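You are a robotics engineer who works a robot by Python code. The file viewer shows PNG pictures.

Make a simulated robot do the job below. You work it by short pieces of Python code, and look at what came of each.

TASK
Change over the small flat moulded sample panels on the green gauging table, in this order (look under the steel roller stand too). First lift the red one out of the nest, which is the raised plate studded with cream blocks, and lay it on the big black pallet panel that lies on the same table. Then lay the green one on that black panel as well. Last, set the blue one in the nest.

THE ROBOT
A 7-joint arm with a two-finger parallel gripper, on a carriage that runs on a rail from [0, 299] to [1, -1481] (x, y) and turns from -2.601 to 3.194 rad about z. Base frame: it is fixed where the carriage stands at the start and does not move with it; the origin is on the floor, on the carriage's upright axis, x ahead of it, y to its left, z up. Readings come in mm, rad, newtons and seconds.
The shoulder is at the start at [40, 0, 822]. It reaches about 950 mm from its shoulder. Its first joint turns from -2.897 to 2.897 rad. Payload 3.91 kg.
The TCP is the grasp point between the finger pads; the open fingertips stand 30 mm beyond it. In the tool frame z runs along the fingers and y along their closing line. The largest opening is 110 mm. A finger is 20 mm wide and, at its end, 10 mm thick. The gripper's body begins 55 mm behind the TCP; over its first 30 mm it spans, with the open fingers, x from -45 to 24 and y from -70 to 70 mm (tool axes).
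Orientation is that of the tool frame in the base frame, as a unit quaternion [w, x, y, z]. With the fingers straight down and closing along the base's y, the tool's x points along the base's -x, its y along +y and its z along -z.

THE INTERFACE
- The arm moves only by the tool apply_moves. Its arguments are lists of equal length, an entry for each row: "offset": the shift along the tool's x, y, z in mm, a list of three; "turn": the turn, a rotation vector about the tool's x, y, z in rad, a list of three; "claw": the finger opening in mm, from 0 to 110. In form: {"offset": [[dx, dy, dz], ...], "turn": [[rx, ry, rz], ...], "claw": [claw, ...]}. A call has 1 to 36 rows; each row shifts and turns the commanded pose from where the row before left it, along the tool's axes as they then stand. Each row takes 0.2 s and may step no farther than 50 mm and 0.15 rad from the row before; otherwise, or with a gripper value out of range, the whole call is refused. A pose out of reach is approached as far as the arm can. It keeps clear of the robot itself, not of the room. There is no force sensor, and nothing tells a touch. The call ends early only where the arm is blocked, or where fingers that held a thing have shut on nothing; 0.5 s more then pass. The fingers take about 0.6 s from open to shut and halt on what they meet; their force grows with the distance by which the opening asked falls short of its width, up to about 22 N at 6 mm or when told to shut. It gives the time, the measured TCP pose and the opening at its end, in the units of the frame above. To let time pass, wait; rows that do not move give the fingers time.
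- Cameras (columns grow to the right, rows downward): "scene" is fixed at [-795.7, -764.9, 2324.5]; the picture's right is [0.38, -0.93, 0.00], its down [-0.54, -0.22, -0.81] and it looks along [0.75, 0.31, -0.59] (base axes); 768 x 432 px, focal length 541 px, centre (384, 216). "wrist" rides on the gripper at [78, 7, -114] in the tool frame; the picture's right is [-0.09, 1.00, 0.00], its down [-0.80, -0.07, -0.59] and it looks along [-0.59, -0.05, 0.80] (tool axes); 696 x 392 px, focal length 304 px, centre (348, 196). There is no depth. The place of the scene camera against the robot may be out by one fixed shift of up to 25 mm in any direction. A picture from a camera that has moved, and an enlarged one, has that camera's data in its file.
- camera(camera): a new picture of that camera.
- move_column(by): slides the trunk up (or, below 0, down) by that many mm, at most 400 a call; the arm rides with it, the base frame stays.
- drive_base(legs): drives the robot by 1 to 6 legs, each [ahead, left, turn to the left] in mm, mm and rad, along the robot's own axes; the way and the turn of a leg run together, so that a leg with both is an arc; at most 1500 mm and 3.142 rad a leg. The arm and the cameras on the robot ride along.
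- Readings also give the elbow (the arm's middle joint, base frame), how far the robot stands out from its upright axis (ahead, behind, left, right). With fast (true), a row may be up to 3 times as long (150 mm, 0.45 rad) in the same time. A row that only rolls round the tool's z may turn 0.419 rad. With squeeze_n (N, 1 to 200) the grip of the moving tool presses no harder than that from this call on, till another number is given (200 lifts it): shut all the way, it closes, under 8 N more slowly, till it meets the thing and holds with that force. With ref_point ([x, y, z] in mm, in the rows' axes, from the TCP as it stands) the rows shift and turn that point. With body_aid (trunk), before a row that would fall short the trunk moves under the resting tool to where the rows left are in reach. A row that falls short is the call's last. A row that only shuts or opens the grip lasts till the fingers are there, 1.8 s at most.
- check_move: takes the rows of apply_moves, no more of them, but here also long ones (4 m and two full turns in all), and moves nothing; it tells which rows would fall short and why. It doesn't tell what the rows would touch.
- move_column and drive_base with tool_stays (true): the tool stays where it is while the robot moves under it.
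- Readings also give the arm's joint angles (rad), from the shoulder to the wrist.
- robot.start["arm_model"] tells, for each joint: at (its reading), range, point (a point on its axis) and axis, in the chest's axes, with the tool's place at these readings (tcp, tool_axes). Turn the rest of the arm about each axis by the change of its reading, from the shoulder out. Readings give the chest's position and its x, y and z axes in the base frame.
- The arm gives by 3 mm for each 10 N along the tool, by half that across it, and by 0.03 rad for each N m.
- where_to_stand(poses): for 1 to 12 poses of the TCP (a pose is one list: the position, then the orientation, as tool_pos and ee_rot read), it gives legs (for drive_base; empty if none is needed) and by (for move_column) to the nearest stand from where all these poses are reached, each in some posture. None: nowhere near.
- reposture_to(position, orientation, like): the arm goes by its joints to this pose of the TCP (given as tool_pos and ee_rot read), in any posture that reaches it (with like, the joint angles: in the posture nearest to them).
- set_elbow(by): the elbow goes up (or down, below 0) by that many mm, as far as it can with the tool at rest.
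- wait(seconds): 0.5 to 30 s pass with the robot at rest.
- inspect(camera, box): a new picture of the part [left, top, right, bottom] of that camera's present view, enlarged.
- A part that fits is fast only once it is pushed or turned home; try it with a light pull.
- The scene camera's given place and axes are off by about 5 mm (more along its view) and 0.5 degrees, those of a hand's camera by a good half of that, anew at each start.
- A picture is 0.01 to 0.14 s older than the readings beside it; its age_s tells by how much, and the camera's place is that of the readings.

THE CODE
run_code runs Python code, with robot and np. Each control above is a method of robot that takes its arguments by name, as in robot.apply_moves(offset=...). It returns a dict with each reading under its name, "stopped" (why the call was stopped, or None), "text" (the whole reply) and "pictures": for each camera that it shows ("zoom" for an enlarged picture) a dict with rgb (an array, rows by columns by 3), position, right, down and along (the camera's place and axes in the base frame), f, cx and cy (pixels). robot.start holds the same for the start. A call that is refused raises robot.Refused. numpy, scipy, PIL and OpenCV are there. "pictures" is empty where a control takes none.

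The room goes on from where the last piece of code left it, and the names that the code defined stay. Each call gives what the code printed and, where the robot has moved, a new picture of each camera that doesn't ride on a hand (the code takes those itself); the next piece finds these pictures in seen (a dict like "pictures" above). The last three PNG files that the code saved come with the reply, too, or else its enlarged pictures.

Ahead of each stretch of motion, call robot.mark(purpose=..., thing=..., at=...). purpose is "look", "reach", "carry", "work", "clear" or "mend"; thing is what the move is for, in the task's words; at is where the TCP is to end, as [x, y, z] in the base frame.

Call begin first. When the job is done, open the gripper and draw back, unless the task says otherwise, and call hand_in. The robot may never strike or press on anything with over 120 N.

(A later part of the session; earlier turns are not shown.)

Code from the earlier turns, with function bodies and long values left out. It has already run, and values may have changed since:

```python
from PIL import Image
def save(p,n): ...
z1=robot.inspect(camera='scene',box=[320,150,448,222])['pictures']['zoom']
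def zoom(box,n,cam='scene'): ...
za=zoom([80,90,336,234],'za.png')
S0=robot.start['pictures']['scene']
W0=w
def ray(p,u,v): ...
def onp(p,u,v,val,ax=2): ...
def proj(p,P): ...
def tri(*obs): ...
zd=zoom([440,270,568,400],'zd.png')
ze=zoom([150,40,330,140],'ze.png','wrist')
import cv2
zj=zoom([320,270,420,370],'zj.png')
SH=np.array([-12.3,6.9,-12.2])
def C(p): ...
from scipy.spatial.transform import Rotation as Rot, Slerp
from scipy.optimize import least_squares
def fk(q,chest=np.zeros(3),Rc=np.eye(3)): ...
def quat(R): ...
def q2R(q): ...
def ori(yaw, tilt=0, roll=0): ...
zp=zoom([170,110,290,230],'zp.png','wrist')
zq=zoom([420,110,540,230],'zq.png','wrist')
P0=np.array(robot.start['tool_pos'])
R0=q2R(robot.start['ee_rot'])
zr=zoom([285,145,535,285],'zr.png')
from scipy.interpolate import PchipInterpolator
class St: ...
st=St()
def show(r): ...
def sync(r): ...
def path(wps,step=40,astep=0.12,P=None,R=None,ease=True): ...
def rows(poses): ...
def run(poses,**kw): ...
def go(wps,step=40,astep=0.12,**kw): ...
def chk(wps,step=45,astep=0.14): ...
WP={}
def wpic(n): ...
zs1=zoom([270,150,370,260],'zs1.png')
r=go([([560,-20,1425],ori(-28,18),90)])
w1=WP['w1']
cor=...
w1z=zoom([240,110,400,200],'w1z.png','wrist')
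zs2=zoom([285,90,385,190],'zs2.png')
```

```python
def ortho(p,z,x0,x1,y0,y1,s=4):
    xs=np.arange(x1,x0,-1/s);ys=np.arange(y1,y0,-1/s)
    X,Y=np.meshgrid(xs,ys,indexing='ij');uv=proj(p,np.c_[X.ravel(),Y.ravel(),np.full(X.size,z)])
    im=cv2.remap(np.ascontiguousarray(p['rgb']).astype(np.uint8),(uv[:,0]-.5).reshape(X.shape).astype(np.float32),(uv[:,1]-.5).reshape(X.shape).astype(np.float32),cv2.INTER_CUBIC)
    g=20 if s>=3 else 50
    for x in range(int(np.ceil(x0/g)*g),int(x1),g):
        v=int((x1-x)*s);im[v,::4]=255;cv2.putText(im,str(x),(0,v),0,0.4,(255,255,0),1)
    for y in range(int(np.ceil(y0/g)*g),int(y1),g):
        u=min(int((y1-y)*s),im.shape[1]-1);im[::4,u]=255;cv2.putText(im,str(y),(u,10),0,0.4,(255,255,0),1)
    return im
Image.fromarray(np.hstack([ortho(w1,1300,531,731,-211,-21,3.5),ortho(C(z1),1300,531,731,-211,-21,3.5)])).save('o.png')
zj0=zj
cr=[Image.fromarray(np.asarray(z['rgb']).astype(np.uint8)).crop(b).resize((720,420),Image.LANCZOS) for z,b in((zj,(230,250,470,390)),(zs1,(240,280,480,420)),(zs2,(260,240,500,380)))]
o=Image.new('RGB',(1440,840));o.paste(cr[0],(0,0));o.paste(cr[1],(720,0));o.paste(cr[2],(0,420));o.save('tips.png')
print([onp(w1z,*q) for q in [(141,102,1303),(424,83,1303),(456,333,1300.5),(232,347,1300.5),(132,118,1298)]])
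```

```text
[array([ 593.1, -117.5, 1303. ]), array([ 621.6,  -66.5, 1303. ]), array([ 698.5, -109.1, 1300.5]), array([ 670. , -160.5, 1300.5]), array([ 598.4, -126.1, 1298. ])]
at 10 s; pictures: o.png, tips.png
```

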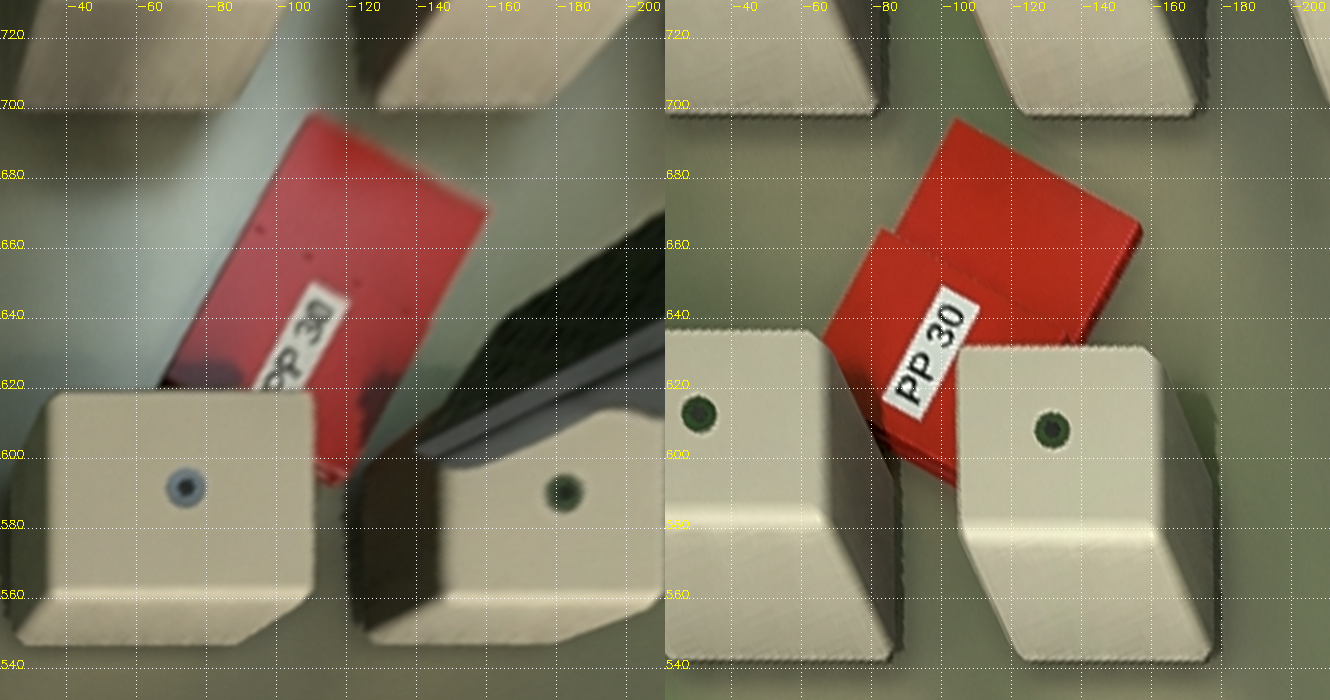

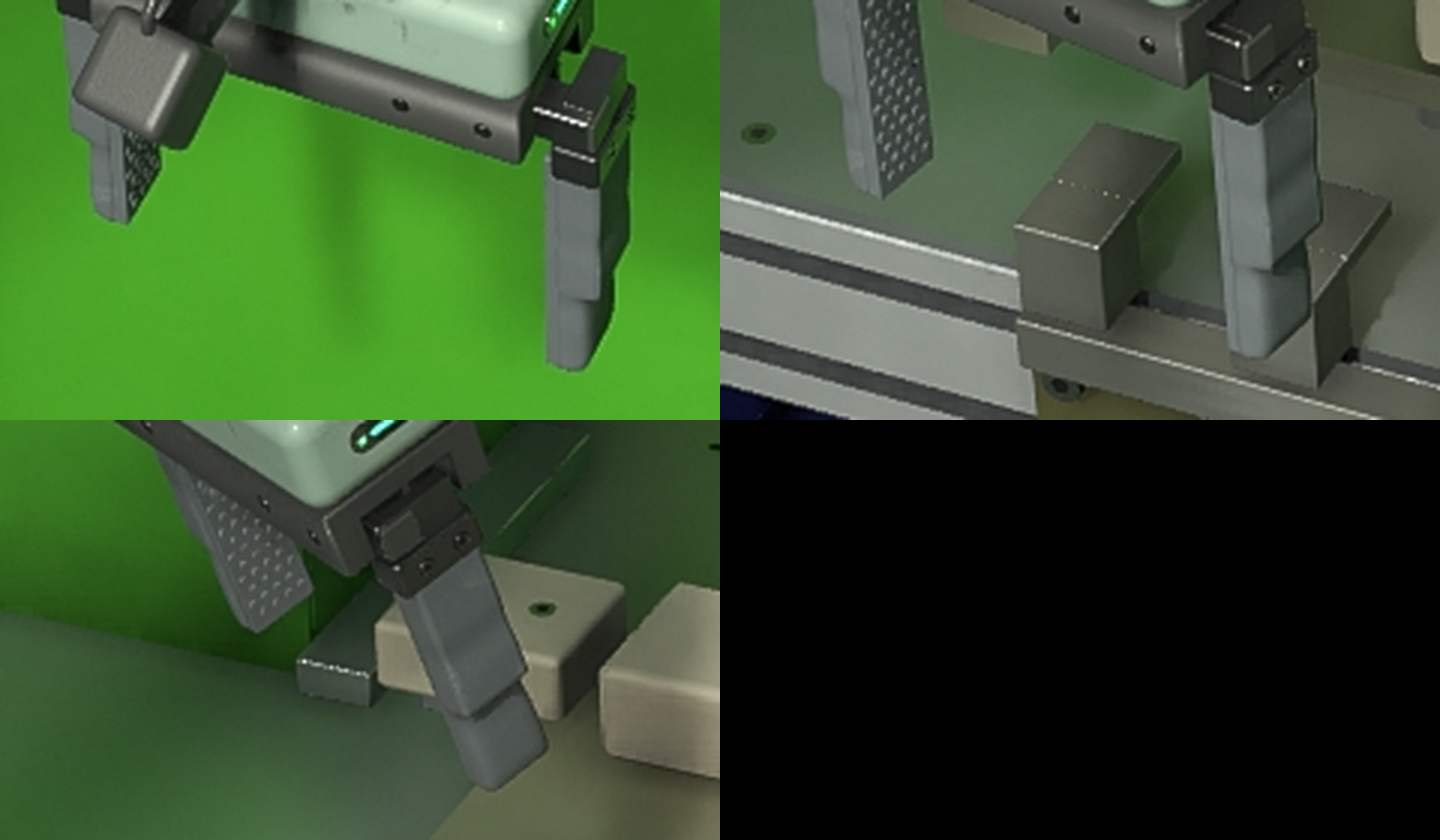

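```python
Rr=ori(-29,8)
def tcp_for(tip,R): return np.array(tip,float)-R@np.array([0,0,30.])
G=tcp_for([642,-111,1300.5],Rr)
chk([(G+[-4,2,45],Rr,82),(G,Rr,82)])
robot.mark(purpose='reach',thing='red sample panel',at=G.tolist())
r=go([(G+[-5,3,48],Rr,82)])
wpic('w2')
w2z=zoom([220,40,480,200],'w2z.png','wrist')
zs3=zoom([315,110,415,200],'zs3.png'); zs3['P']=st.P.copy(); zs3['R']=st.R.copy()
```

```text
every row is in reach
t 11.7 stopped None P [ 630.5 -102.2 1379.3] err [-2.8  3.8  1.1] roterr(mrad) [ 0.5 -9.3  1.9] grip 83.1
   q [2.861, -0.864, 1.571, 0.702, 1.08, 1.944, -0.045] elbow [326.5, 44.7, 1391.8] base [1.6, 0.1, -0.0] chest [0.1, 0.1, 1141.4]
at 12 s; pictures: scene, w2.png, w2z.png, zs3.png
```

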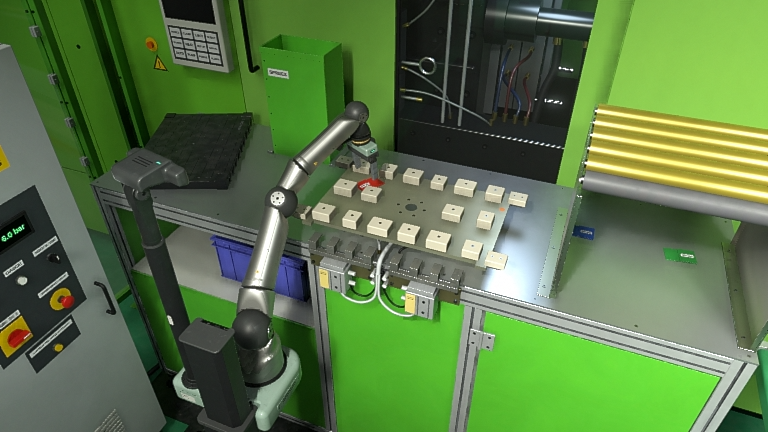

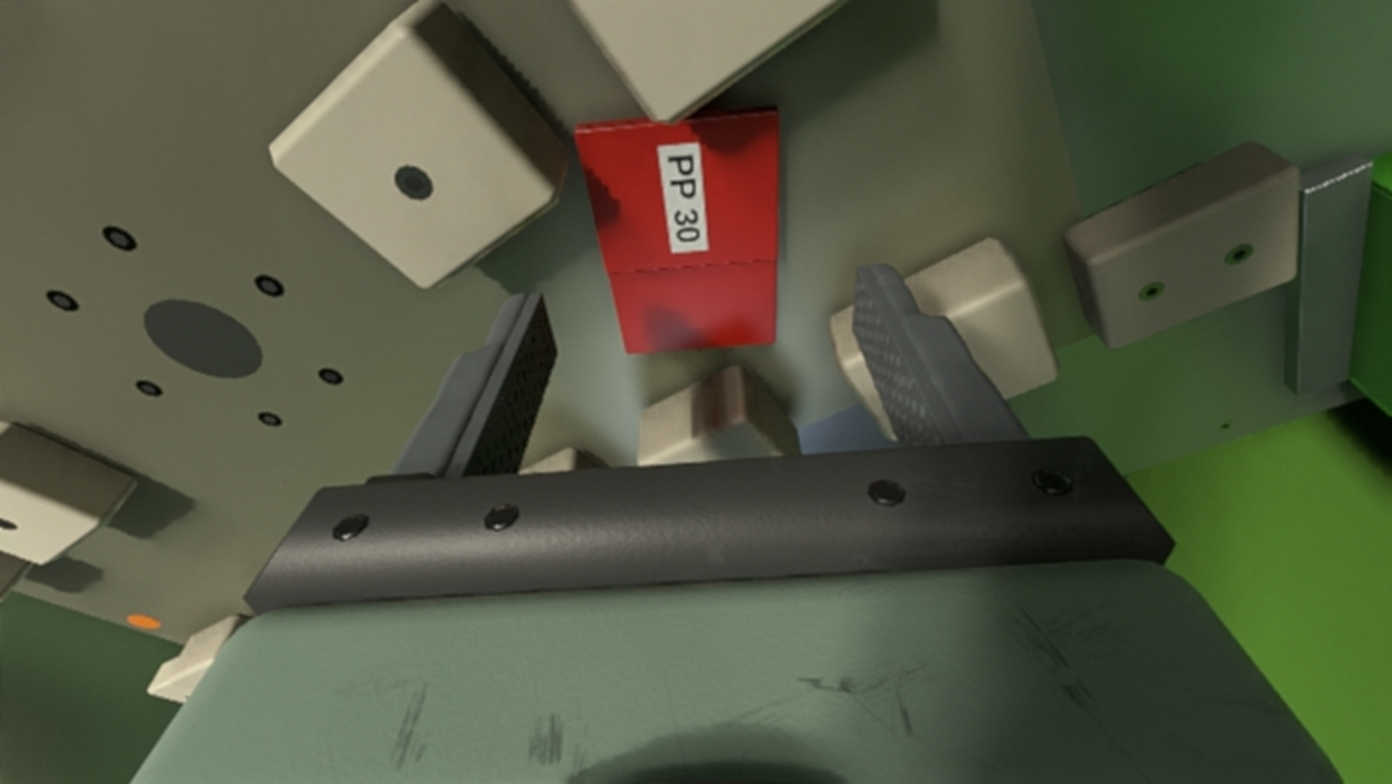

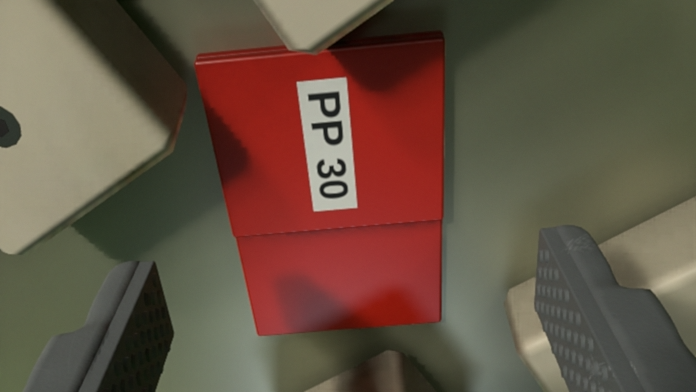

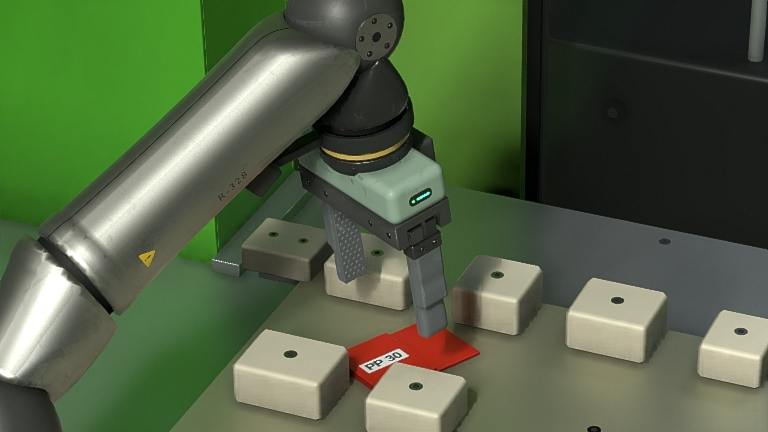

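```python
w2=WP['w2']
def crop(z,b,s=4,n='c.png'):
    Image.fromarray(np.asarray(z['rgb']).astype(np.uint8)).crop(b).resize(((b[2]-b[0])*s,(b[3]-b[1])*s),Image.LANCZOS).save(n)
crop(zs3,(310,230,490,350),5)
for p,P,R in((W0,P0,R0),(w1,w1['P'],w1['R']),(w2,w2['P'],w2['R'])):
    print(R.T@(p['position']-P),[np.round(R.T@p[k],4).tolist() for k in('right','down','along')])
print(fk(st.last['joint angles'],np.array(st.last['chest position']))[0])
c2={'rA':(627,353),'rB':(775,343),'b2':(413,182),'disc':(203,338),'s1':(120,238),'s2':(269,286),'s3':(330,376),'s4':(269,419),'s5':(149,388),'s6':(62,300)}
for k,b in c2.items():
    a=cor[k][0];print(k,tri((w1,a[0]/2,a[1]/2),(w2,b[0]/2,b[1]/2)))
```

```text
[  76.3    7.3 -114.6] [[-0.0899, 0.9959, -0.0005], [-0.8022, -0.0727, -0.5926], [-0.5902, -0.0528, 0.8056]]
[  77.7    6.1 -112.8] [[-0.0879, 0.9961, -0.0016], [-0.799, -0.0714, -0.5971], [-0.5949, -0.0513, 0.8022]]
[  77.6    6.9 -113. ] [[-0.0888, 0.9961, 0.0002], [-0.8009, -0.0713, -0.5945], [-0.5923, -0.0528, 0.8041]]
[ 629.9 -102.4 1379.8]
rA (array([ 665.6, -155.9, 1304.9]), [0.0, 0.0])
rB (array([ 694.8, -107.5, 1303.4]), [0.2, 0.2])
b2 (array([ 572.1, -150.1, 1329.8]), [0.4, 0.4])
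disc (array([ 571.7, -287. , 1299.5]), [1.0, 1.0])
s1 (array([ 534.6, -266.1, 1298.9]), [0.8, 0.8])
s2 (array([ 572.7, -243.6, 1299.4]), [0.6, 0.6])
s3 (array([ 609.9, -263.2, 1301.3]), [0.6, 0.6])
s4 (array([ 610.7, -309.5, 1299.6]), [0.6, 0.6])
s5 (array([ 572.9, -332.7, 1298.9]), [1.0, 1.0])
s6 (array([ 534.5, -311.4, 1298.4]), [1.0, 1.0])
at 12 s; pictures: c.png
```

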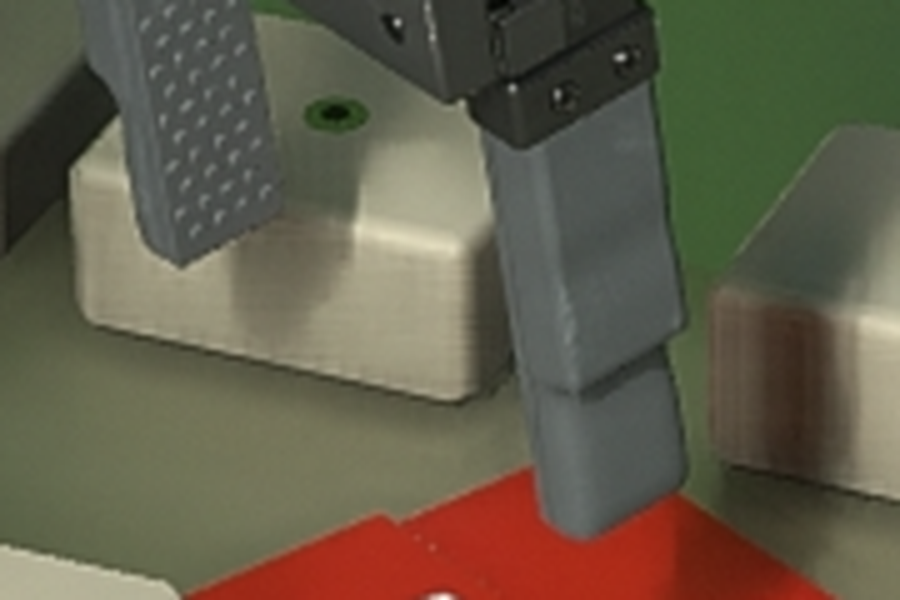

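```python
Tc=np.array([77.6,6.9,-113.6]);Mc=np.array([[-0.0889,0.996,-0.0005],[-0.8007,-0.0718,-0.5947],[-0.5925,-0.0523,0.804]]).T
u_,_,v_=np.linalg.svd(Mc);Mc=u_@v_
Ms=np.array([S0['right'],S0['down'],S0['along']]).T;u_,_,v_=np.linalg.svd(Ms);Ms=u_@v_
POSE={'0':(P0,R0,109.8),'a':(zs1['P'],zs1['R'],99.8),'1':(w1['P'],w1['R'],91.1),'2':(w2['P'],w2['R'],83.1)}
OBS=[] # (camera key, picture, point, u, v)
for k,(a,b) in cor.items(): OBS+= [('1',w1,k,a[0]/2,a[1]/2),('S',z1,k,*b)]
for k,b in c2.items(): OBS.append(('2',w2,k,b[0]/2,b[1]/2))
OBS+=[('1',w1,'or',113.5,271),('2',w2,'or',71.5,311),('S',zr,'or',667,199),('2',w2,'c1',576,145.5),('2',w2,'c2',619.5,127),('S',z1,'c1',169,61),('S',z1,'c2',132,53),
('2',w2z,'rA',258,335),('2',w2z,'rB',441,322),('2',w2z,'rC',444,39),('2',w2z,'rD',196,64),('1',w1z,'rA',232,347),('1',w1z,'rB',456,333),('1',w1z,'rC',424,83),('1',w1z,'rD',141,102)]
F=lambda k,sx,sy:('F',k,sx,sy)
OBS+=[('S',zj,F('0',1,1),272.7,324.3),('S',zj,F('0',-1,1),283.3,307.3),('S',zj,F('0',1,-1),413,371.3),('S',zs1,F('a',1,1),294,346),('S',zs1,F('a',-1,1),311,332.3),('S',zs1,F('a',1,-1),409.7,397),
('S',zs2,F('1',1,1),346,311),('S',zs2,F('1',-1,1),364.3,297.3),('S',zs3,F('2',1,1),346.4,283.6),('S',zs3,F('2',-1,1),367,272.6),
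('0',zp,F('0',1,-1),403,127),('0',zp,F('0',-1,-1),433,224),('0',zq,F('0',1,1),264,70),('0',zq,F('0',-1,1),251,175),('1',w1z,F('1',1,-1),100,162),('1',w1z,F('1',-1,-1),140,292),
('2',w2z,F('2',1,-1),154,262),('2',w2z,F('2',-1,-1),174,335),('2',w2z,F('2',1,1),540,229),('2',w2z,F('2',-1,1),535,305)]
PLANE={'nest':['disc','or','s1','s2','s3','s4','s5','s6']}
RECT=[('rA','rB','rC','rD')]
def bundle(verbose=True):
    global CAL
    pk=list(POSE);names=sorted({o[2] for o in OBS if isinstance(o[2],str)})
    def cam(k,x):
        if k=='S': return np.array(S0['position'])+x[0:3],Rot.from_rotvec(x[3:6]/1000).as_matrix()@Ms
        P,R=pose(k,x);return P+R@(Tc+x[6:9]),R@Rot.from_rotvec(x[9:12]/1000).as_matrix()@Mc
    def pose(k,x):
        i=17+6*pk.index(k);return POSE[k][0]+x[i:i+3],Rot.from_rotvec(x[i+3:i+6]/1000).as_matrix()@POSE[k][1]
    n0=17+6*len(pk);x0=np.zeros(n0+3*len(names));x0[:3]=SH
    for j,n in enumerate(names):
        x0[n0+3*j:n0+3*j+3]=tri(*[((C(o[1]) if o[0]=='S' else o[1]),o[3],o[4]) for o in OBS if o[2]==n])[0]
    def res(x):
        X={n:x[n0+3*j:n0+3*j+3] for j,n in enumerate(names)};cs={k:cam(k,x) for k in pk+['S']};ps={k:pose(k,x) for k in pk};r=[]
        for k,p,n,u,v in OBS:
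            if isinstance(n,str): Y=X[n]
            else:
                P,R=ps[n[1]];Y=P+R@[n[2]*(10+x[12]),n[3]*(POSE[n[1]][2]/2+x[13]),30+x[14]]
            q=cs[k][1].T@(Y-cs[k][0]);sg=1.2 if k=='S' else max(0.5,p['f']/600)
            r+=[(p['cx']+p['f']*q[0]/q[2]-u)/sg,(p['cy']+p['f']*q[1]/q[2]-v)/sg]
        r+=list(x[:17]/np.array([15]*3+[7]*3+[2.5]*3+[4]*3+[1,1.5,0.7,2,2]))
        r+=list(x[17:n0]/np.tile([.7]*3+[2]*3,len(pk)))
        for L in PLANE.values():
            zz=np.array([X[n][2] for n in L]);r+=list((zz-zz.mean())/0.4)
        for a,b,c,d in RECT:
            r+=[(np.linalg.norm((X[a]-X[b]))-60-x[15])/.3,(np.linalg.norm(X[c]-X[d])-60-x[15])/.3,(np.linalg.norm((X[b]-X[c])[:2])-90-x[16])/.3,(np.linalg.norm((X[a]-X[d])[:2])-90-x[16])/.3,(X[a][2]-X[b][2])/.2,(X[c][2]-X[d][2])/.2,(X[c][2]-X[a][2]-2.7)/.5]
        return np.array(r)
    s=least_squares(res,x0,loss='soft_l1',f_scale=2);x=s.x;sd=np.sqrt(np.diag(np.linalg.inv(s.jac.T@s.jac)));CAL=x
    print('rms',np.sqrt(np.mean(s.fun**2)),'scene',x[:6],'wrist',x[6:12],'finger',x[12:15],'panel',x[15:17])
    X={n:x[n0+3*j:n0+3*j+3] for j,n in enumerate(names)}
    if verbose:
        for k in pk: print(k,x[17+6*pk.index(k):][:6])
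        for j,n in enumerate(names): print(n,X[n],sd[n0+3*j:n0+3*j+3])
    return X
X=bundle()
c=np.mean([X[k] for k in RECT[0]],0);d=X['rA']+X['rB']-X['rC']-X['rD'];print(c,np.degrees(np.arctan2(d[1],d[0])))
```

```text
rms 0.42225641442560463 scene [-2.8 19.2  1.  -5.7  8.1 -4.5] wrist [ 4.1 -0.9 -4.2 -1.   0.8  0.9] finger [-0.4  0.7  0.4] panel [-1.2 -1.4]
0 [-0.1  0.5  0.1  0.2  0.1  0.1]
a [-0.2 -0.3 -0.4  0.1 -0.  -0. ]
1 [ 0.2 -0.1 -0.  -0.1 -0.8  1.5]
2 [ 0.  -0.1  0.2 -0.6  1.2  0. ]
b1 [ 568.1  -54.9 1333.6] [0.9 0.6 1.2]
b2 [ 568.1 -150.3 1330.6] [0.8 0.6 1.1]
b3 [ 719.8  -54.  1331.1] [1.5 0.8 1.4]
c1 [ 729.8   11.3 1321.9] [3.9 1.7 3.3]
c2 [ 728.3   35.1 1323. ] [5.1 2.7 4.2]
disc [ 567.8 -289.9 1299.3] [0.9 0.8 1.1]
or [ 668.8 -568.5 1299.5] [1.5 1.5 1.2]
rA [ 665.7 -158.8 1301.8] [0.9 0.7 1.1]
rB [ 694.5 -107.5 1301.9] [1.  0.7 1.1]
rC [ 616.9  -64.4 1304.7] [0.8 0.6 1.2]
rD [ 588.4 -115.8 1304.7] [0.8 0.7 1.2]
s1 [ 529.9 -267.8 1299.2] [0.9 0.7 1.1]
s2 [ 568.5 -245.2 1299.5] [0.9 0.7 1.1]
s3 [ 607.3 -267.6 1299.5] [0.9 0.8 1.1]
s4 [ 607.4 -312.6 1299.4] [1.  0.8 1.1]
s5 [ 568.8 -335.2 1299.3] [1.  0.8 1.1]
s6 [ 529.7 -312.7 1299.3] [1.  0.8 1.1]
[ 641.4 -111.6 1303.3] -29.07210901141268
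at 12 s; pictures: none, as the robot has not moved
```

```python
ZN=1299.3
Rr=ori(-29.1,8)
h=np.array([np.cos(np.radians(-29.1)),np.sin(np.radians(-29.1)),0])
tip=np.array([641.4,-111.6,ZN+1.5])-2*h
G=tcp_for(tip,Rr)
r=go([(G+[0,0,10],Rr,82)],step=20)
wpic('w3')
w3z=zoom([220,40,480,240],'w3z.png','wrist')
zs4=zoom([330,150,410,210],'zs4.png')
```

```text
t 12.8 stopped None P [ 631.1 -104.5 1342. ] err [-4.9  4.1  1.5] roterr(mrad) [ 0.5 -9.3  3.7] grip 83.1
   q [2.761, -0.894, 1.545, 0.894, 1.047, 1.845, -0.127] elbow [328.3, 75.4, 1379.3] base [1.6, 0.1, -0.0] chest [0.2, 0.2, 1141.4]
at 13 s; pictures: scene, w3.png, w3z.png, zs4.png
```

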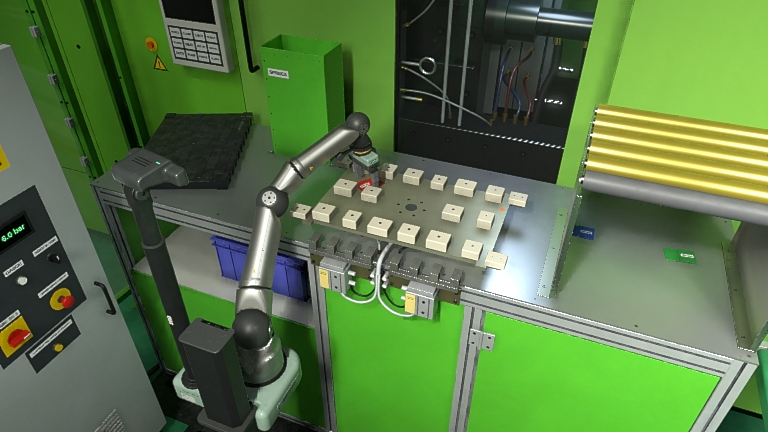

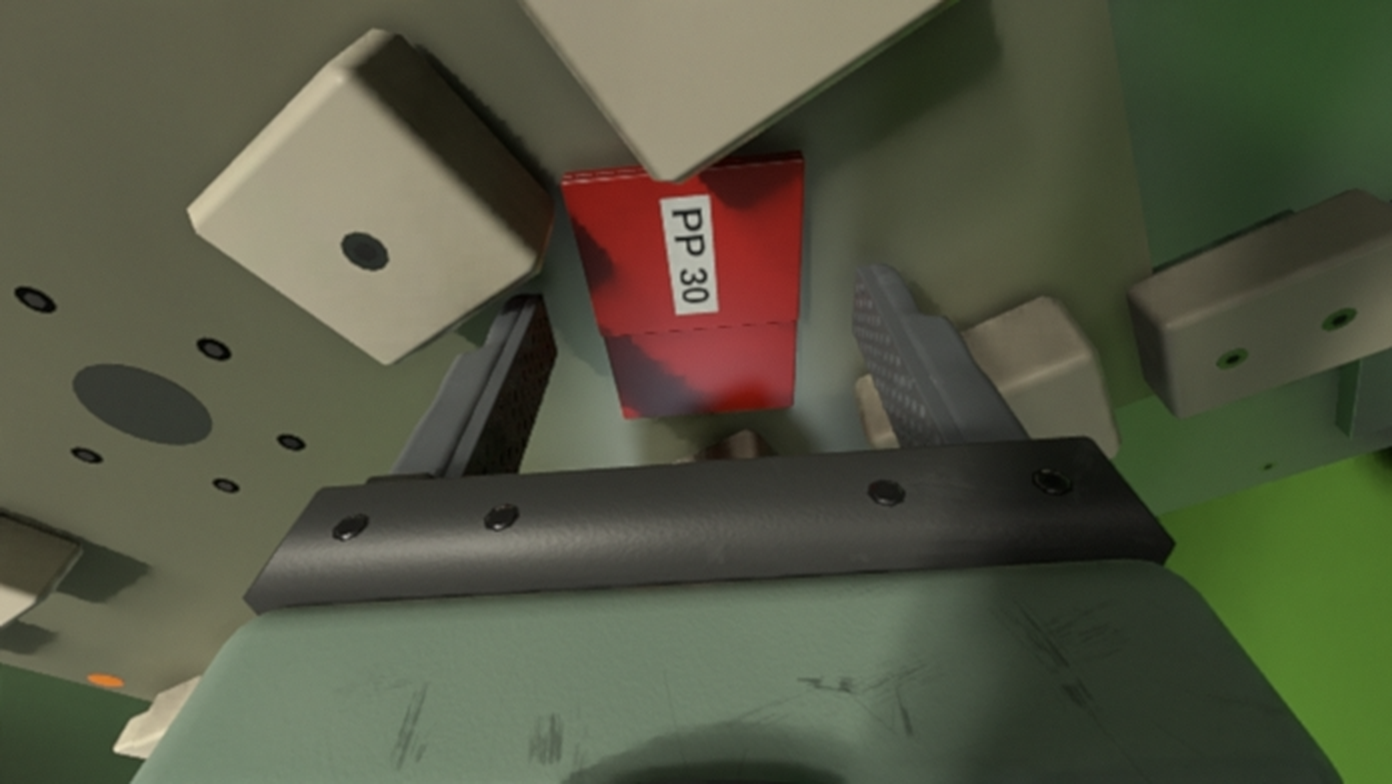

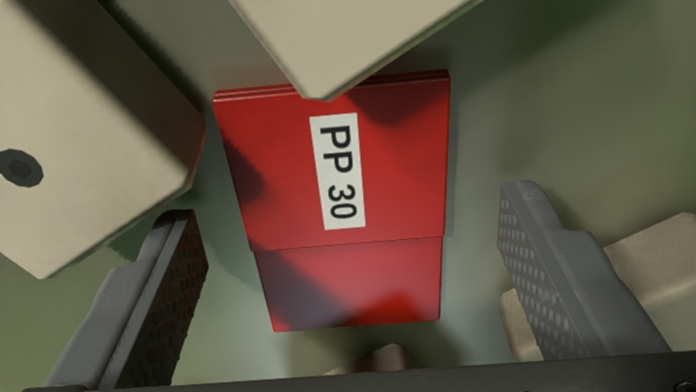

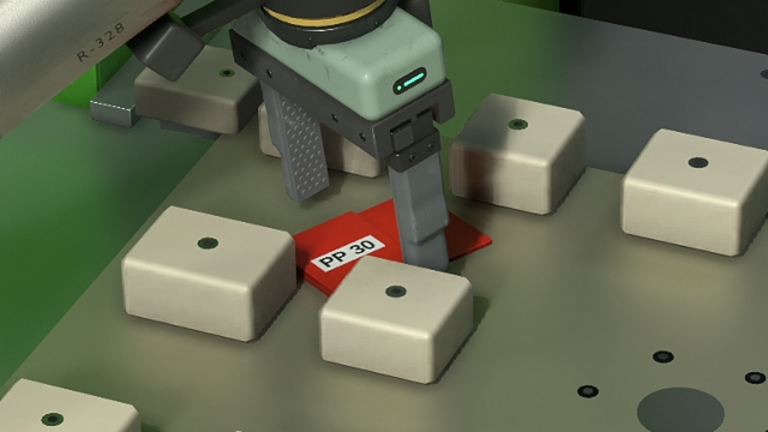

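```python
def meas(r):
    P=np.array(r['tool_pos'],float);R=q2R(r['ee_rot'])
    Pf,Rf,_=fk(r['joint angles'],np.array(r['chest position']),np.array(r['chest axes']).T)
    return P,R,Pf,Rf
def sync(r,quiet=False):
    if not quiet: show(r)
    st.last=r;P,R,Pf,Rf=meas(r);st.P=P;st.R=R
    print('   fk-P',Pf-P,Rot.from_matrix(Rf@R.T).as_rotvec()*1000)
def run(poses,**kw):
    r=robot.apply_moves(**rows(poses),**kw)
    st.P,st.R,st.claw=np.array(poses[-1][0],float),poses[-1][1],poses[-1][2]
    sync(r)
    if r['stopped']: print(r['text'])
    return r
def corners(): return [st.P+st.R@[10*sx,sy*st.last['grip_width']/2,30] for sx in(1,-1) for sy in(1,-1)]
sync(st.last,True)
w3=WP['w3'];POSE['3']=(w3['P'],w3['R'],83.1)
for k,b in {'b2':(365,251),'disc':(142,404),'s1':(35,299),'s2':(213,349),'s3':(291,442),'s4':(226,486),'s5':(87,455),'or':(105,681),'c1':(1233,358),'c2':(1339,319)}.items(): OBS.append(('3',w3,k,b[0]/2,b[1]/2))
OBS+=[('3',w3z,'rA',274,332),('3',w3z,'rB',439,320),('3',w3z,'rC',450,78),('3',w3z,'rD',214,102),('3',w3z,F('3',1,-1),192,209),('3',w3z,F('3',-1,-1),208,268),('3',w3z,F('3',1,1),502,183),('3',w3z,F('3',-1,1),498,244)]
X=bundle(False);c=np.mean([X[k] for k in RECT[0]],0);print(c,X['disc'],CAL[-6:],CAL[17+24:17+30])
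ZN=X['disc'][2]
G=tcp_for(np.r_[c[:2],ZN+1.5]-4*h,Rr)
r=go([(G,Rr,76)],step=8)
print(corners())
```

```text
fk-P [ 0.4 -0.8  0.4] [-1.5  0.5 -2.7]
rms 0.42864508629064263 scene [-1.9 19.8  1.4 -6.1  8.5 -4.3] wrist [ 4.2 -1.1 -4.6 -2.3  1.2  0.9] finger [-0.4  0.9  0.3] panel [-1.1 -1.3]
[ 641.2 -111.4 1303.2] [ 567.5 -289.6 1299.2] [ 568.7 -334.9 1299.2  529.5 -312.5 1299.2] [ 0.2 -0.4  0.3  1.2 -0.3 -0.3]
t 13.8 stopped None P [ 635.4 -108.3 1331.6] err [ 1.3 -0.9  1.2] roterr(mrad) [-3.3 -0.1  3.1] grip 76.0
   q [2.766, -0.909, 1.552, 0.902, 1.049, 1.833, -0.134] elbow [330.7, 75.3, 1374.8] base [1.6, 0.1, -0.0] chest [0.3, 0.1, 1141.4]
   fk-P [ 0.3 -0.3  0.3] [ 0.1 -1.3 -1.5]
[array([ 648.8,  -72.4, 1300.4]), array([ 612. , -138.9, 1300.6]), array([ 666.1,  -81.9, 1303.2]), array([ 629.3, -148.5, 1303.4])]
at 14 s; pictures: scene
```

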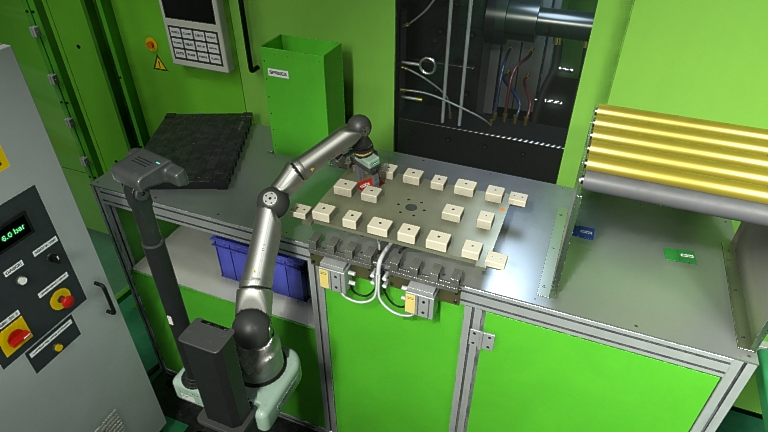

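```python
def claw(c,**kw):
    r=robot.apply_moves(offset=[[0,0,0]],turn=[[0,0,0]],claw=[c],**kw); st.claw=c; sync(r); return r
r=claw(0)
w4z=zoom([220,40,480,240],'w4z.png','wrist')
zs4=zoom([330,150,410,210],'zs4.png')
```

```text
t 14.7 stopped None P [ 635.5 -108.4 1331.4] err [ 0.1 -0.1 -0.2] roterr(mrad) [0. 0. 0.] grip 59.3
   q [2.766, -0.909, 1.552, 0.902, 1.049, 1.833, -0.134] elbow [330.7, 75.3, 1374.8] base [1.6, 0.1, -0.0] chest [0.3, 0.1, 1141.4]
   fk-P [ 0.2 -0.2  0.5] [ 0.1 -1.3 -1.5]
at 15 s; pictures: scene, w4z.png, zs4.png
```

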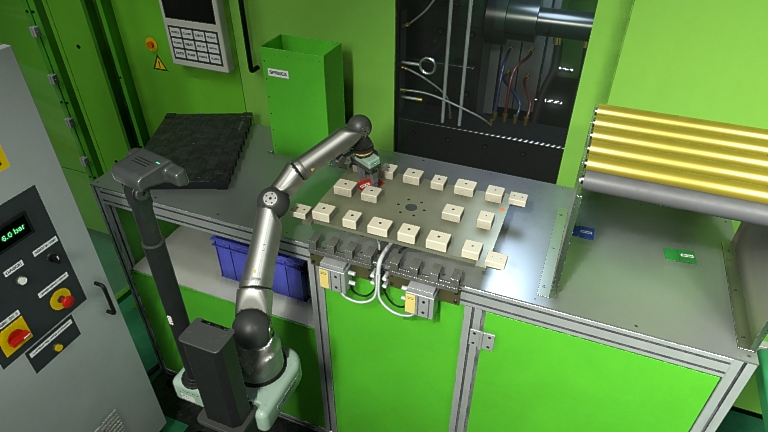

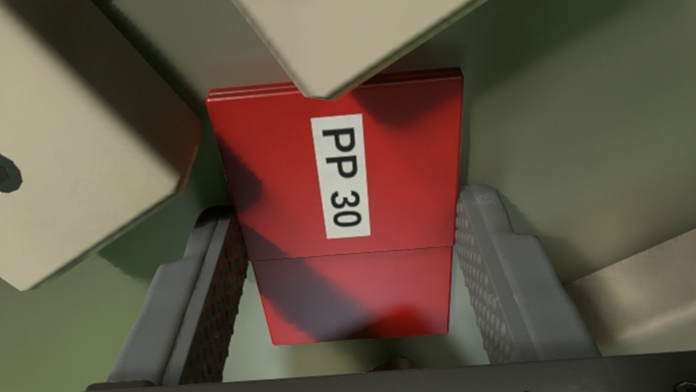

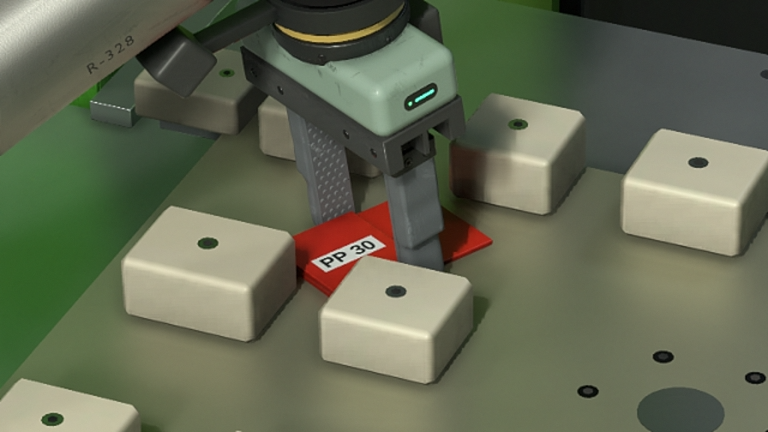

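```python
held=dict(P=st.P.copy(),R=st.R.copy(),z=ZN)
def C(p):
    q=dict(p);q['position']=np.array(S0['position'])+CAL[:3];M=Rot.from_rotvec(CAL[3:6]/1000).as_matrix()@Ms
    q['right'],q['down'],q['along']=M.T;return q
def CW(p):
    q=dict(p);M=np.array([p['right'],p['down'],p['along']]).T;u_,_,v_=np.linalg.svd(M);M=u_@v_;R=M@Mc.T
    q['position']=p['position']+R@CAL[6:9];M=R@Rot.from_rotvec(CAL[9:12]/1000).as_matrix()@Mc
    q['right'],q['down'],q['along']=M.T;return q
print('table screw',tri((CW(w1),530,198.5),(CW(w2),613,212.5),(CW(w3),634,233)))
print('bin foot top',tri((CW(w1),1084/2,251/2),(CW(w2),1305/2,191/2),(C(z1),89,92)),tri((CW(w1),1130/2,235/2),(CW(w2),1371/2,164/2),(C(z1),55,85)))
for x in (365,370,375): print(x,onp(CW(ze),147,390,x,0),onp(C(zd),241,430,x,0),onp(C(zd),243,53,x,0),onp(C(zd),767,194,x,0),onp(C(za),30,283,x,0))
for ZT in (1202,1215):
  print('pallet top',[onp(C(za),*q,ZT+38) for q in [(123,275),(440,273),(517,70),(262,71)]],'bin',onp(C(za),582,191,ZT),onp(C(za),748,222,ZT))
robot.mark(purpose='carry',thing='red sample panel',at=[610,550,1280])
wp=[(st.P+[0,0,48],ori(-29.1,10)),([590,-70,1395],ori(-20,9)),([530,130,1392],ori(10,8))]
chk(wp)
r=go(wp,step=25)
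w5z=zoom([220,40,480,240],'w5z.png','wrist'); wpic('w5')
```

```text
table screw (array([ 989.9,   77.3, 1222.7]), [1.2, 0.3, 1.6])
bin foot top (array([ 806. ,  107.9, 1234.5]), [0.7, 0.3, 0.5]) (array([ 808.7,  133. , 1233. ]), [0.3, 0.7, 0.9])
365 [ 365.  -568.   604.5] [ 365.  -569.7  681.6] [ 365.  -523.9 1212.2] [ 365.  -963.4 1213.9] [ 365.   911.4 1214.7]
370 [ 370.  -575.1  592.9] [ 370.  -568.9  674.5] [ 370.  -522.9 1207.4] [ 370.  -964.3 1209.1] [ 370.   918.5 1209.9]
375 [ 375.  -582.2  581.3] [ 375.  -568.2  667.5] [ 375.  -522.  1202.6] [ 375.  -965.3 1204.3] [ 375.   925.7 1205.1]
pallet top [array([ 395.4,  782.1, 1240. ]), array([ 546.7,  424.6, 1240. ]), array([1065.8,  652.2, 1240. ]), array([ 916.6, 1006.1, 1240. ])] bin [ 842.8  407.9 1202. ] [ 855.5  158.8 1202. ]
pallet top [array([ 381.1,  763.8, 1253. ]), array([ 530.6,  410.6, 1253. ]), array([1043.5,  635.5, 1253. ]), array([ 896.1,  985.1, 1253. ])] bin [ 823.9  394.6 1215. ] [ 836.4  148.4 1215. ]
every row is in reach
t 18.0 stopped None P [ 531.   131.  1393.7] err [1.  1.  1.7] roterr(mrad) [ 2.3  1.2 -7.7] grip 59.3
   q [2.063, -0.696, 1.461, 1.154, 0.824, 1.833, -0.44] elbow [189.5, 195.1, 1436.7] base [1.6, 0.1, -0.0] chest [0.2, 0.1, 1141.5]
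   fk-P [ 0.5 -0.3 -0.5] [0.5 1.7 0.5]
at 18 s; pictures: scene, w5z.png, w5.png
```

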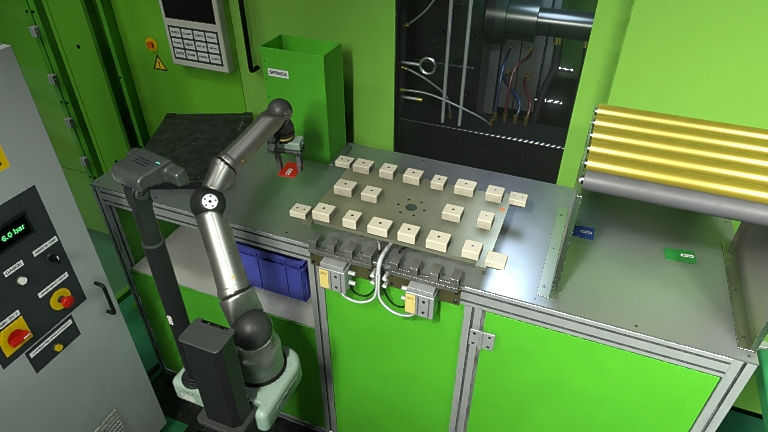

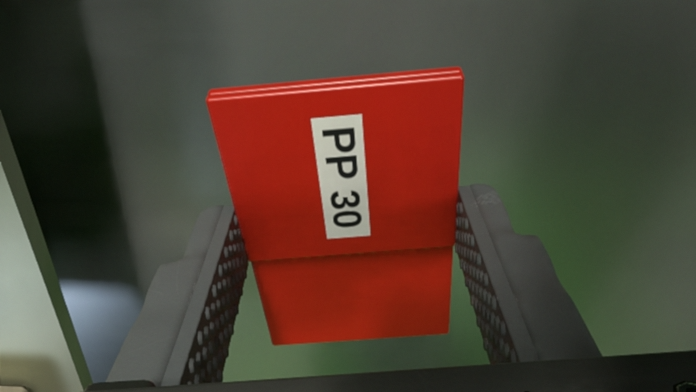

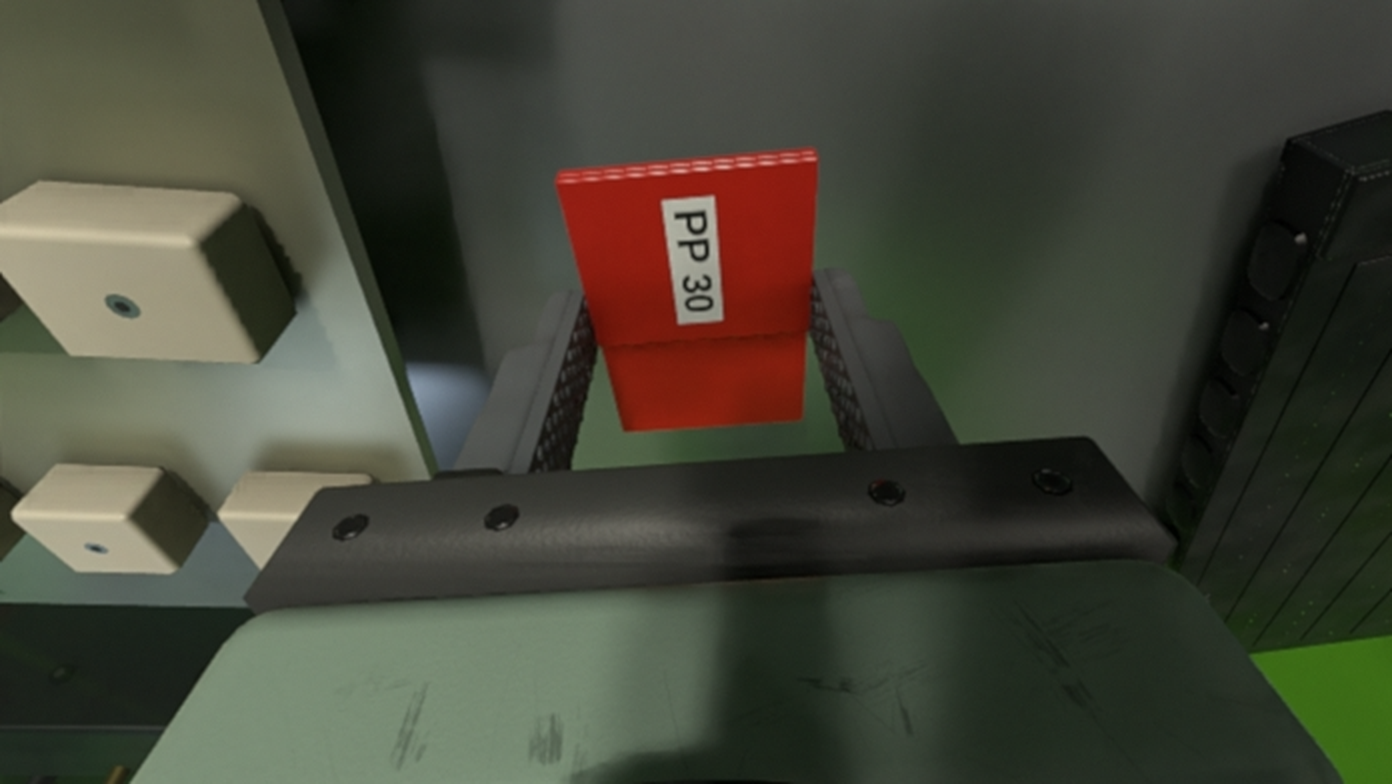

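```python
r=robot.drive_base(legs=[[0,285,0]]); sync(r); print(r['text'][:300] if r['stopped'] else '')
w6=wpic('w6')
def bright(p,n,g=0.55,s=2):
    im=(255*(np.asarray(p['rgb'])/255.)**g).astype(np.uint8);Image.fromarray(im).resize((im.shape[1]*s,im.shape[0]*s),Image.LANCZOS).save(n)
bright(w6,'w6.png');w5=WP['w5'];bright(w5,'w5.png');bright(za,'za.png')
```

```text
t 20.1 stopped None P [ 532.4  409.4 1393.5] err [  1.4 278.4  -0.2] roterr(mrad) [-4.1 -0.3  1.7] grip 59.3
   q [2.061, -0.698, 1.459, 1.154, 0.822, 1.829, -0.44] elbow [186.6, 470.3, 1433.5] base [0.7, 275.4, 0.003] chest [-0.3, 277.1, 1141.4]
   fk-P [-1.  -0.6 -0.6] [-0.8 -1.3 -0.1]
at 20 s; pictures: scene, w6.png, w5.png, za.png
```

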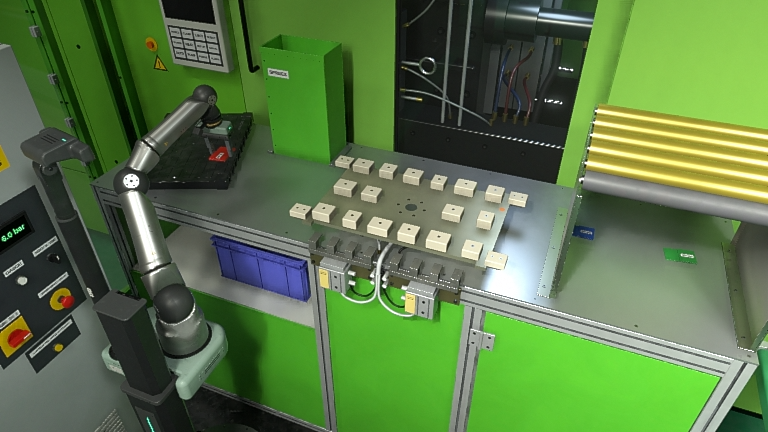

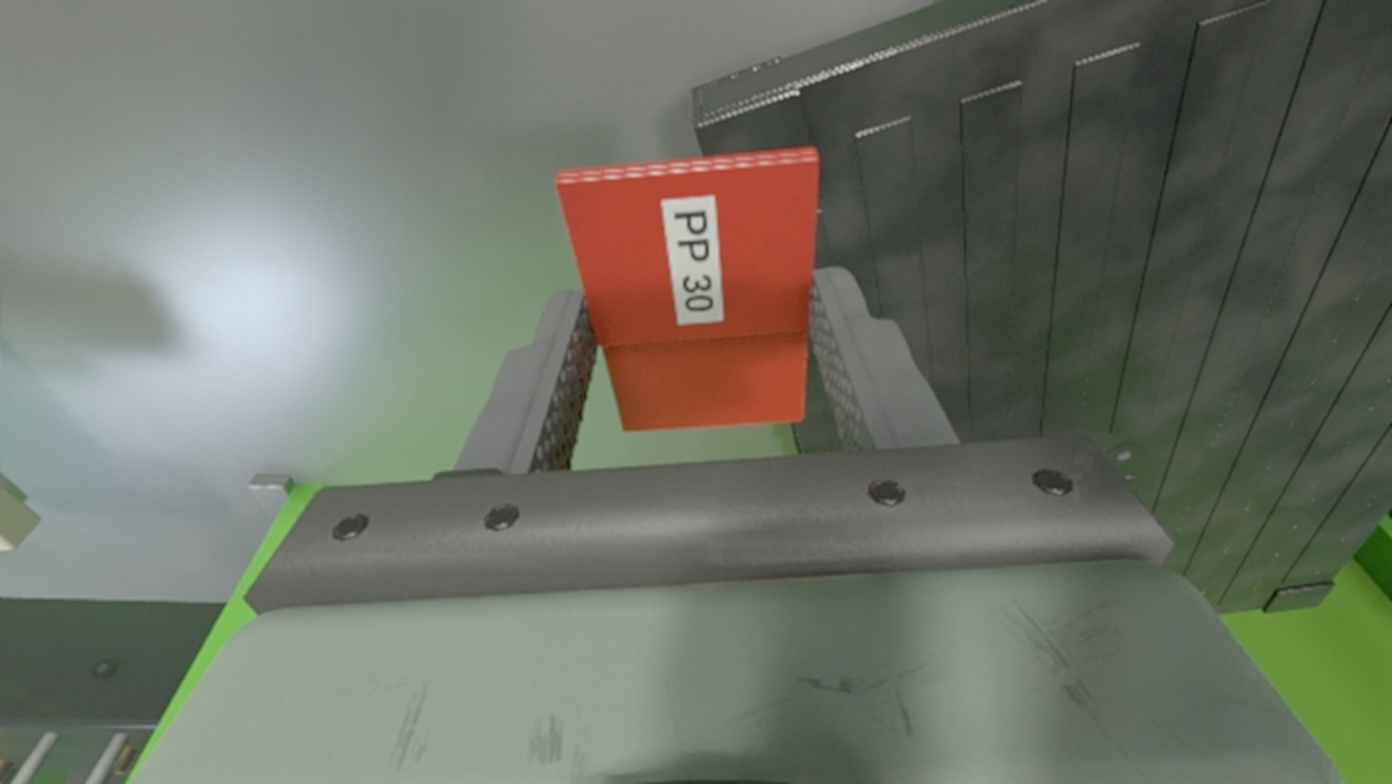

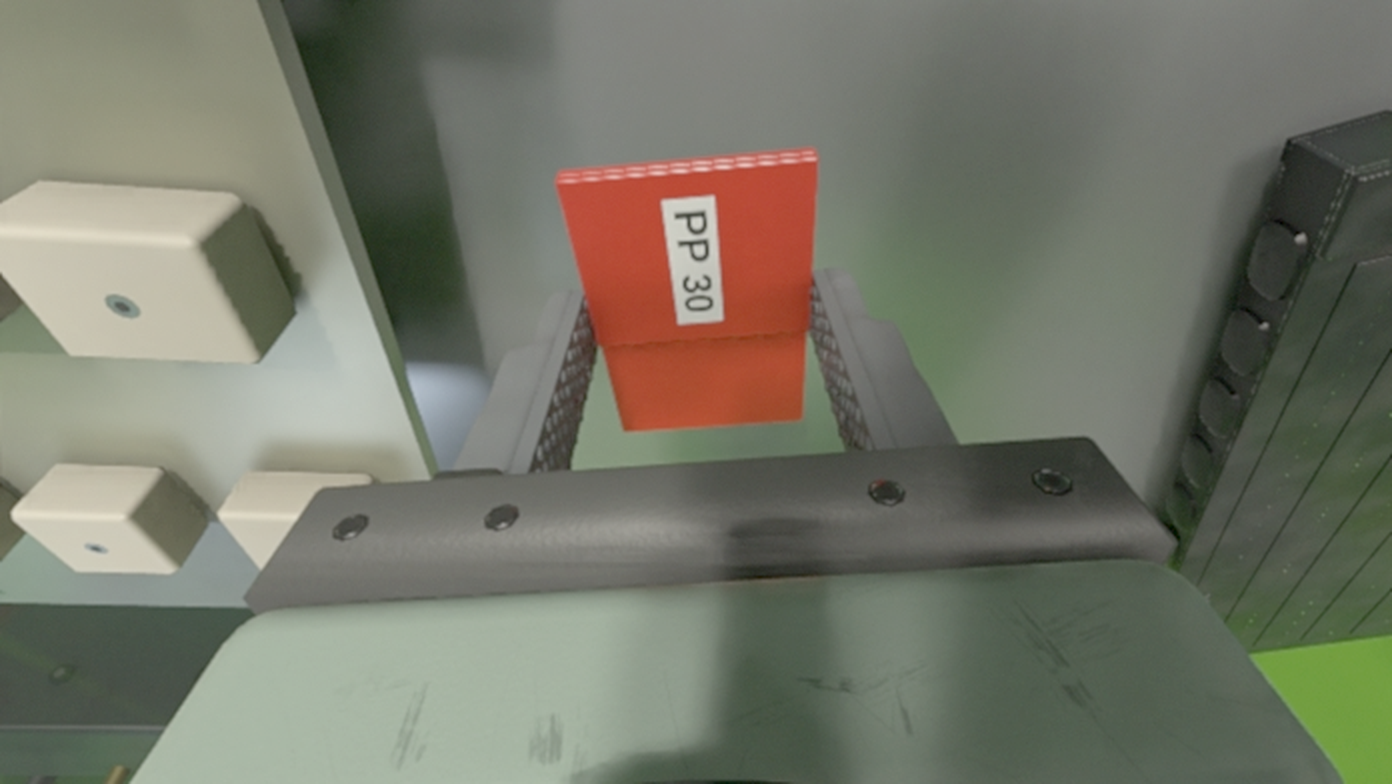

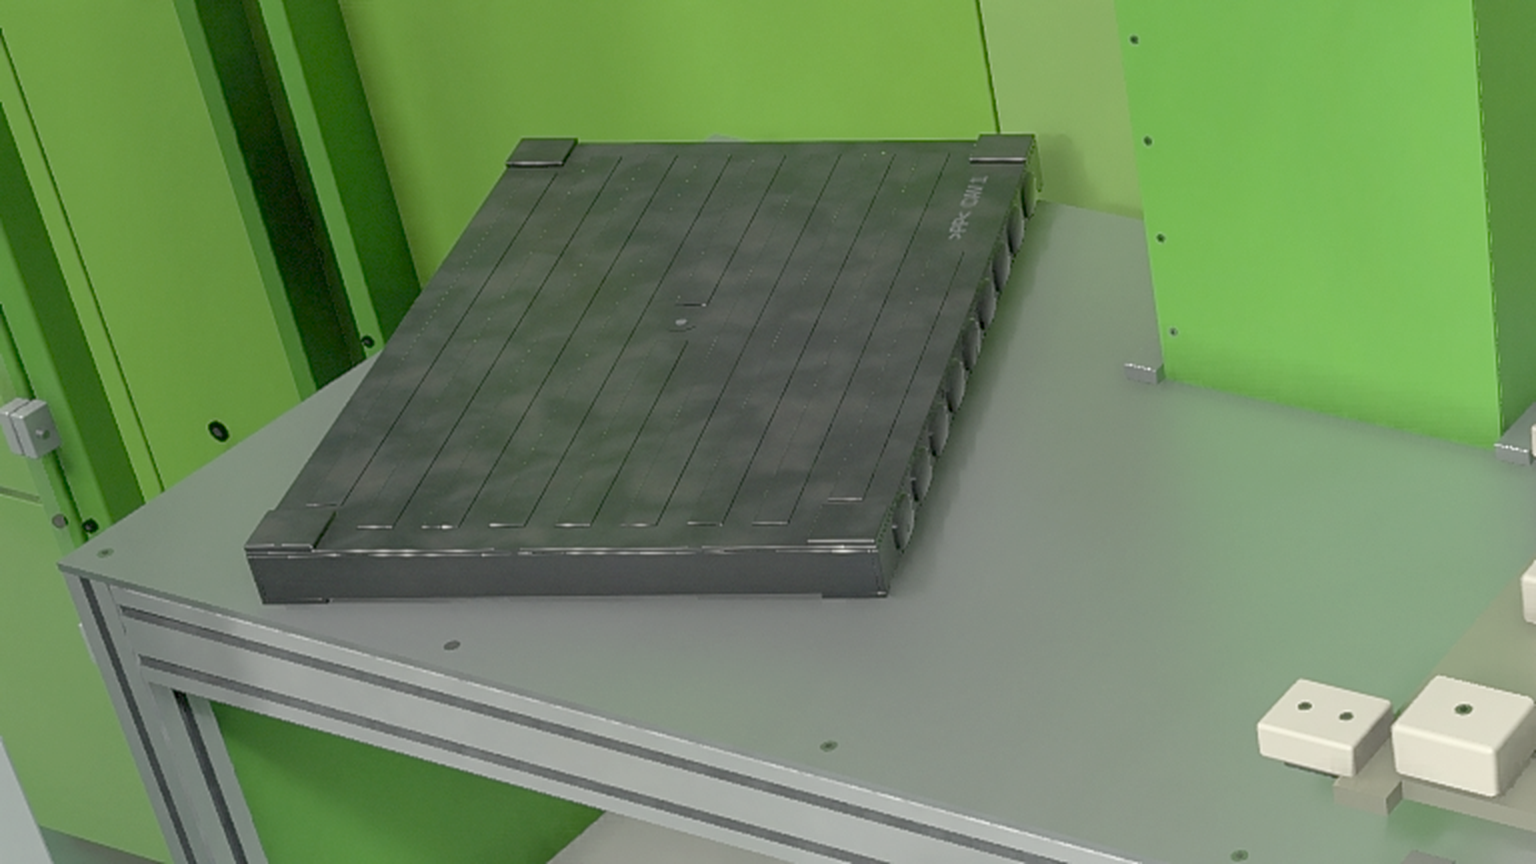

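```python
POSE['5']=(w5['P'],w5['R'],59.3);POSE['6']=(w6['P'],w6['R'],59.3)
def add(n,*o):
    for k,p,u,v in o: OBS.append((k,p,n,u/2,v/2))
add('pc',('5',w5,1355,176),('6',w6,698,126),('S',za,873,541))
add('pb',('5',w5,1286,141),('6',w6,694,89),('S',za,888,594))
add('p1',('5',w5,1356,264),('S',za,863,499))
for n,a,b in[('p2',(857,136),(788,523)),('p3',(961,101),(722,524)),('p4',(1075,65),(657,524)),('p5',(1198,24),(591,525)),('sp',(1124,455),(681,322))]: add(n,('6',w6,*a),('S',za,*b))
add('b1',('5',w5,122,306));add('b3',('5',w5,97,548))
PLANE['pal']=['p1','p2','p3','p4','p5']
X=bundle(False)
for n in('pc','pb','p1','p2','p3','p4','p5','sp','disc'): print(n,X[n])
```

```text
rms 6.806333400763629 scene [-1.1 19.6  1.1 -6.2  8.7 -4. ] wrist [ 4.  -1.4 -4.1 -3.7  1.3  0.2] finger [-0.4  0.7  0.4] panel [-1.3 -1.4]
pc [ 525.4  410.1 1258.7]
pb [ 525.4  408.9 1219.9]
p1 [ 565.8  448.2 1257.5]
p2 [ 525.3  473.1 1257.5]
p3 [ 509.4  509.3 1257.5]
p4 [ 493.9  546.4 1257.5]
p5 [ 477.8  583.1 1257.5]
sp [ 710.1  696.6 1255.3]
disc [ 567.7 -289.6 1298.9]
at 20 s; pictures: none, as the robot has not moved
```

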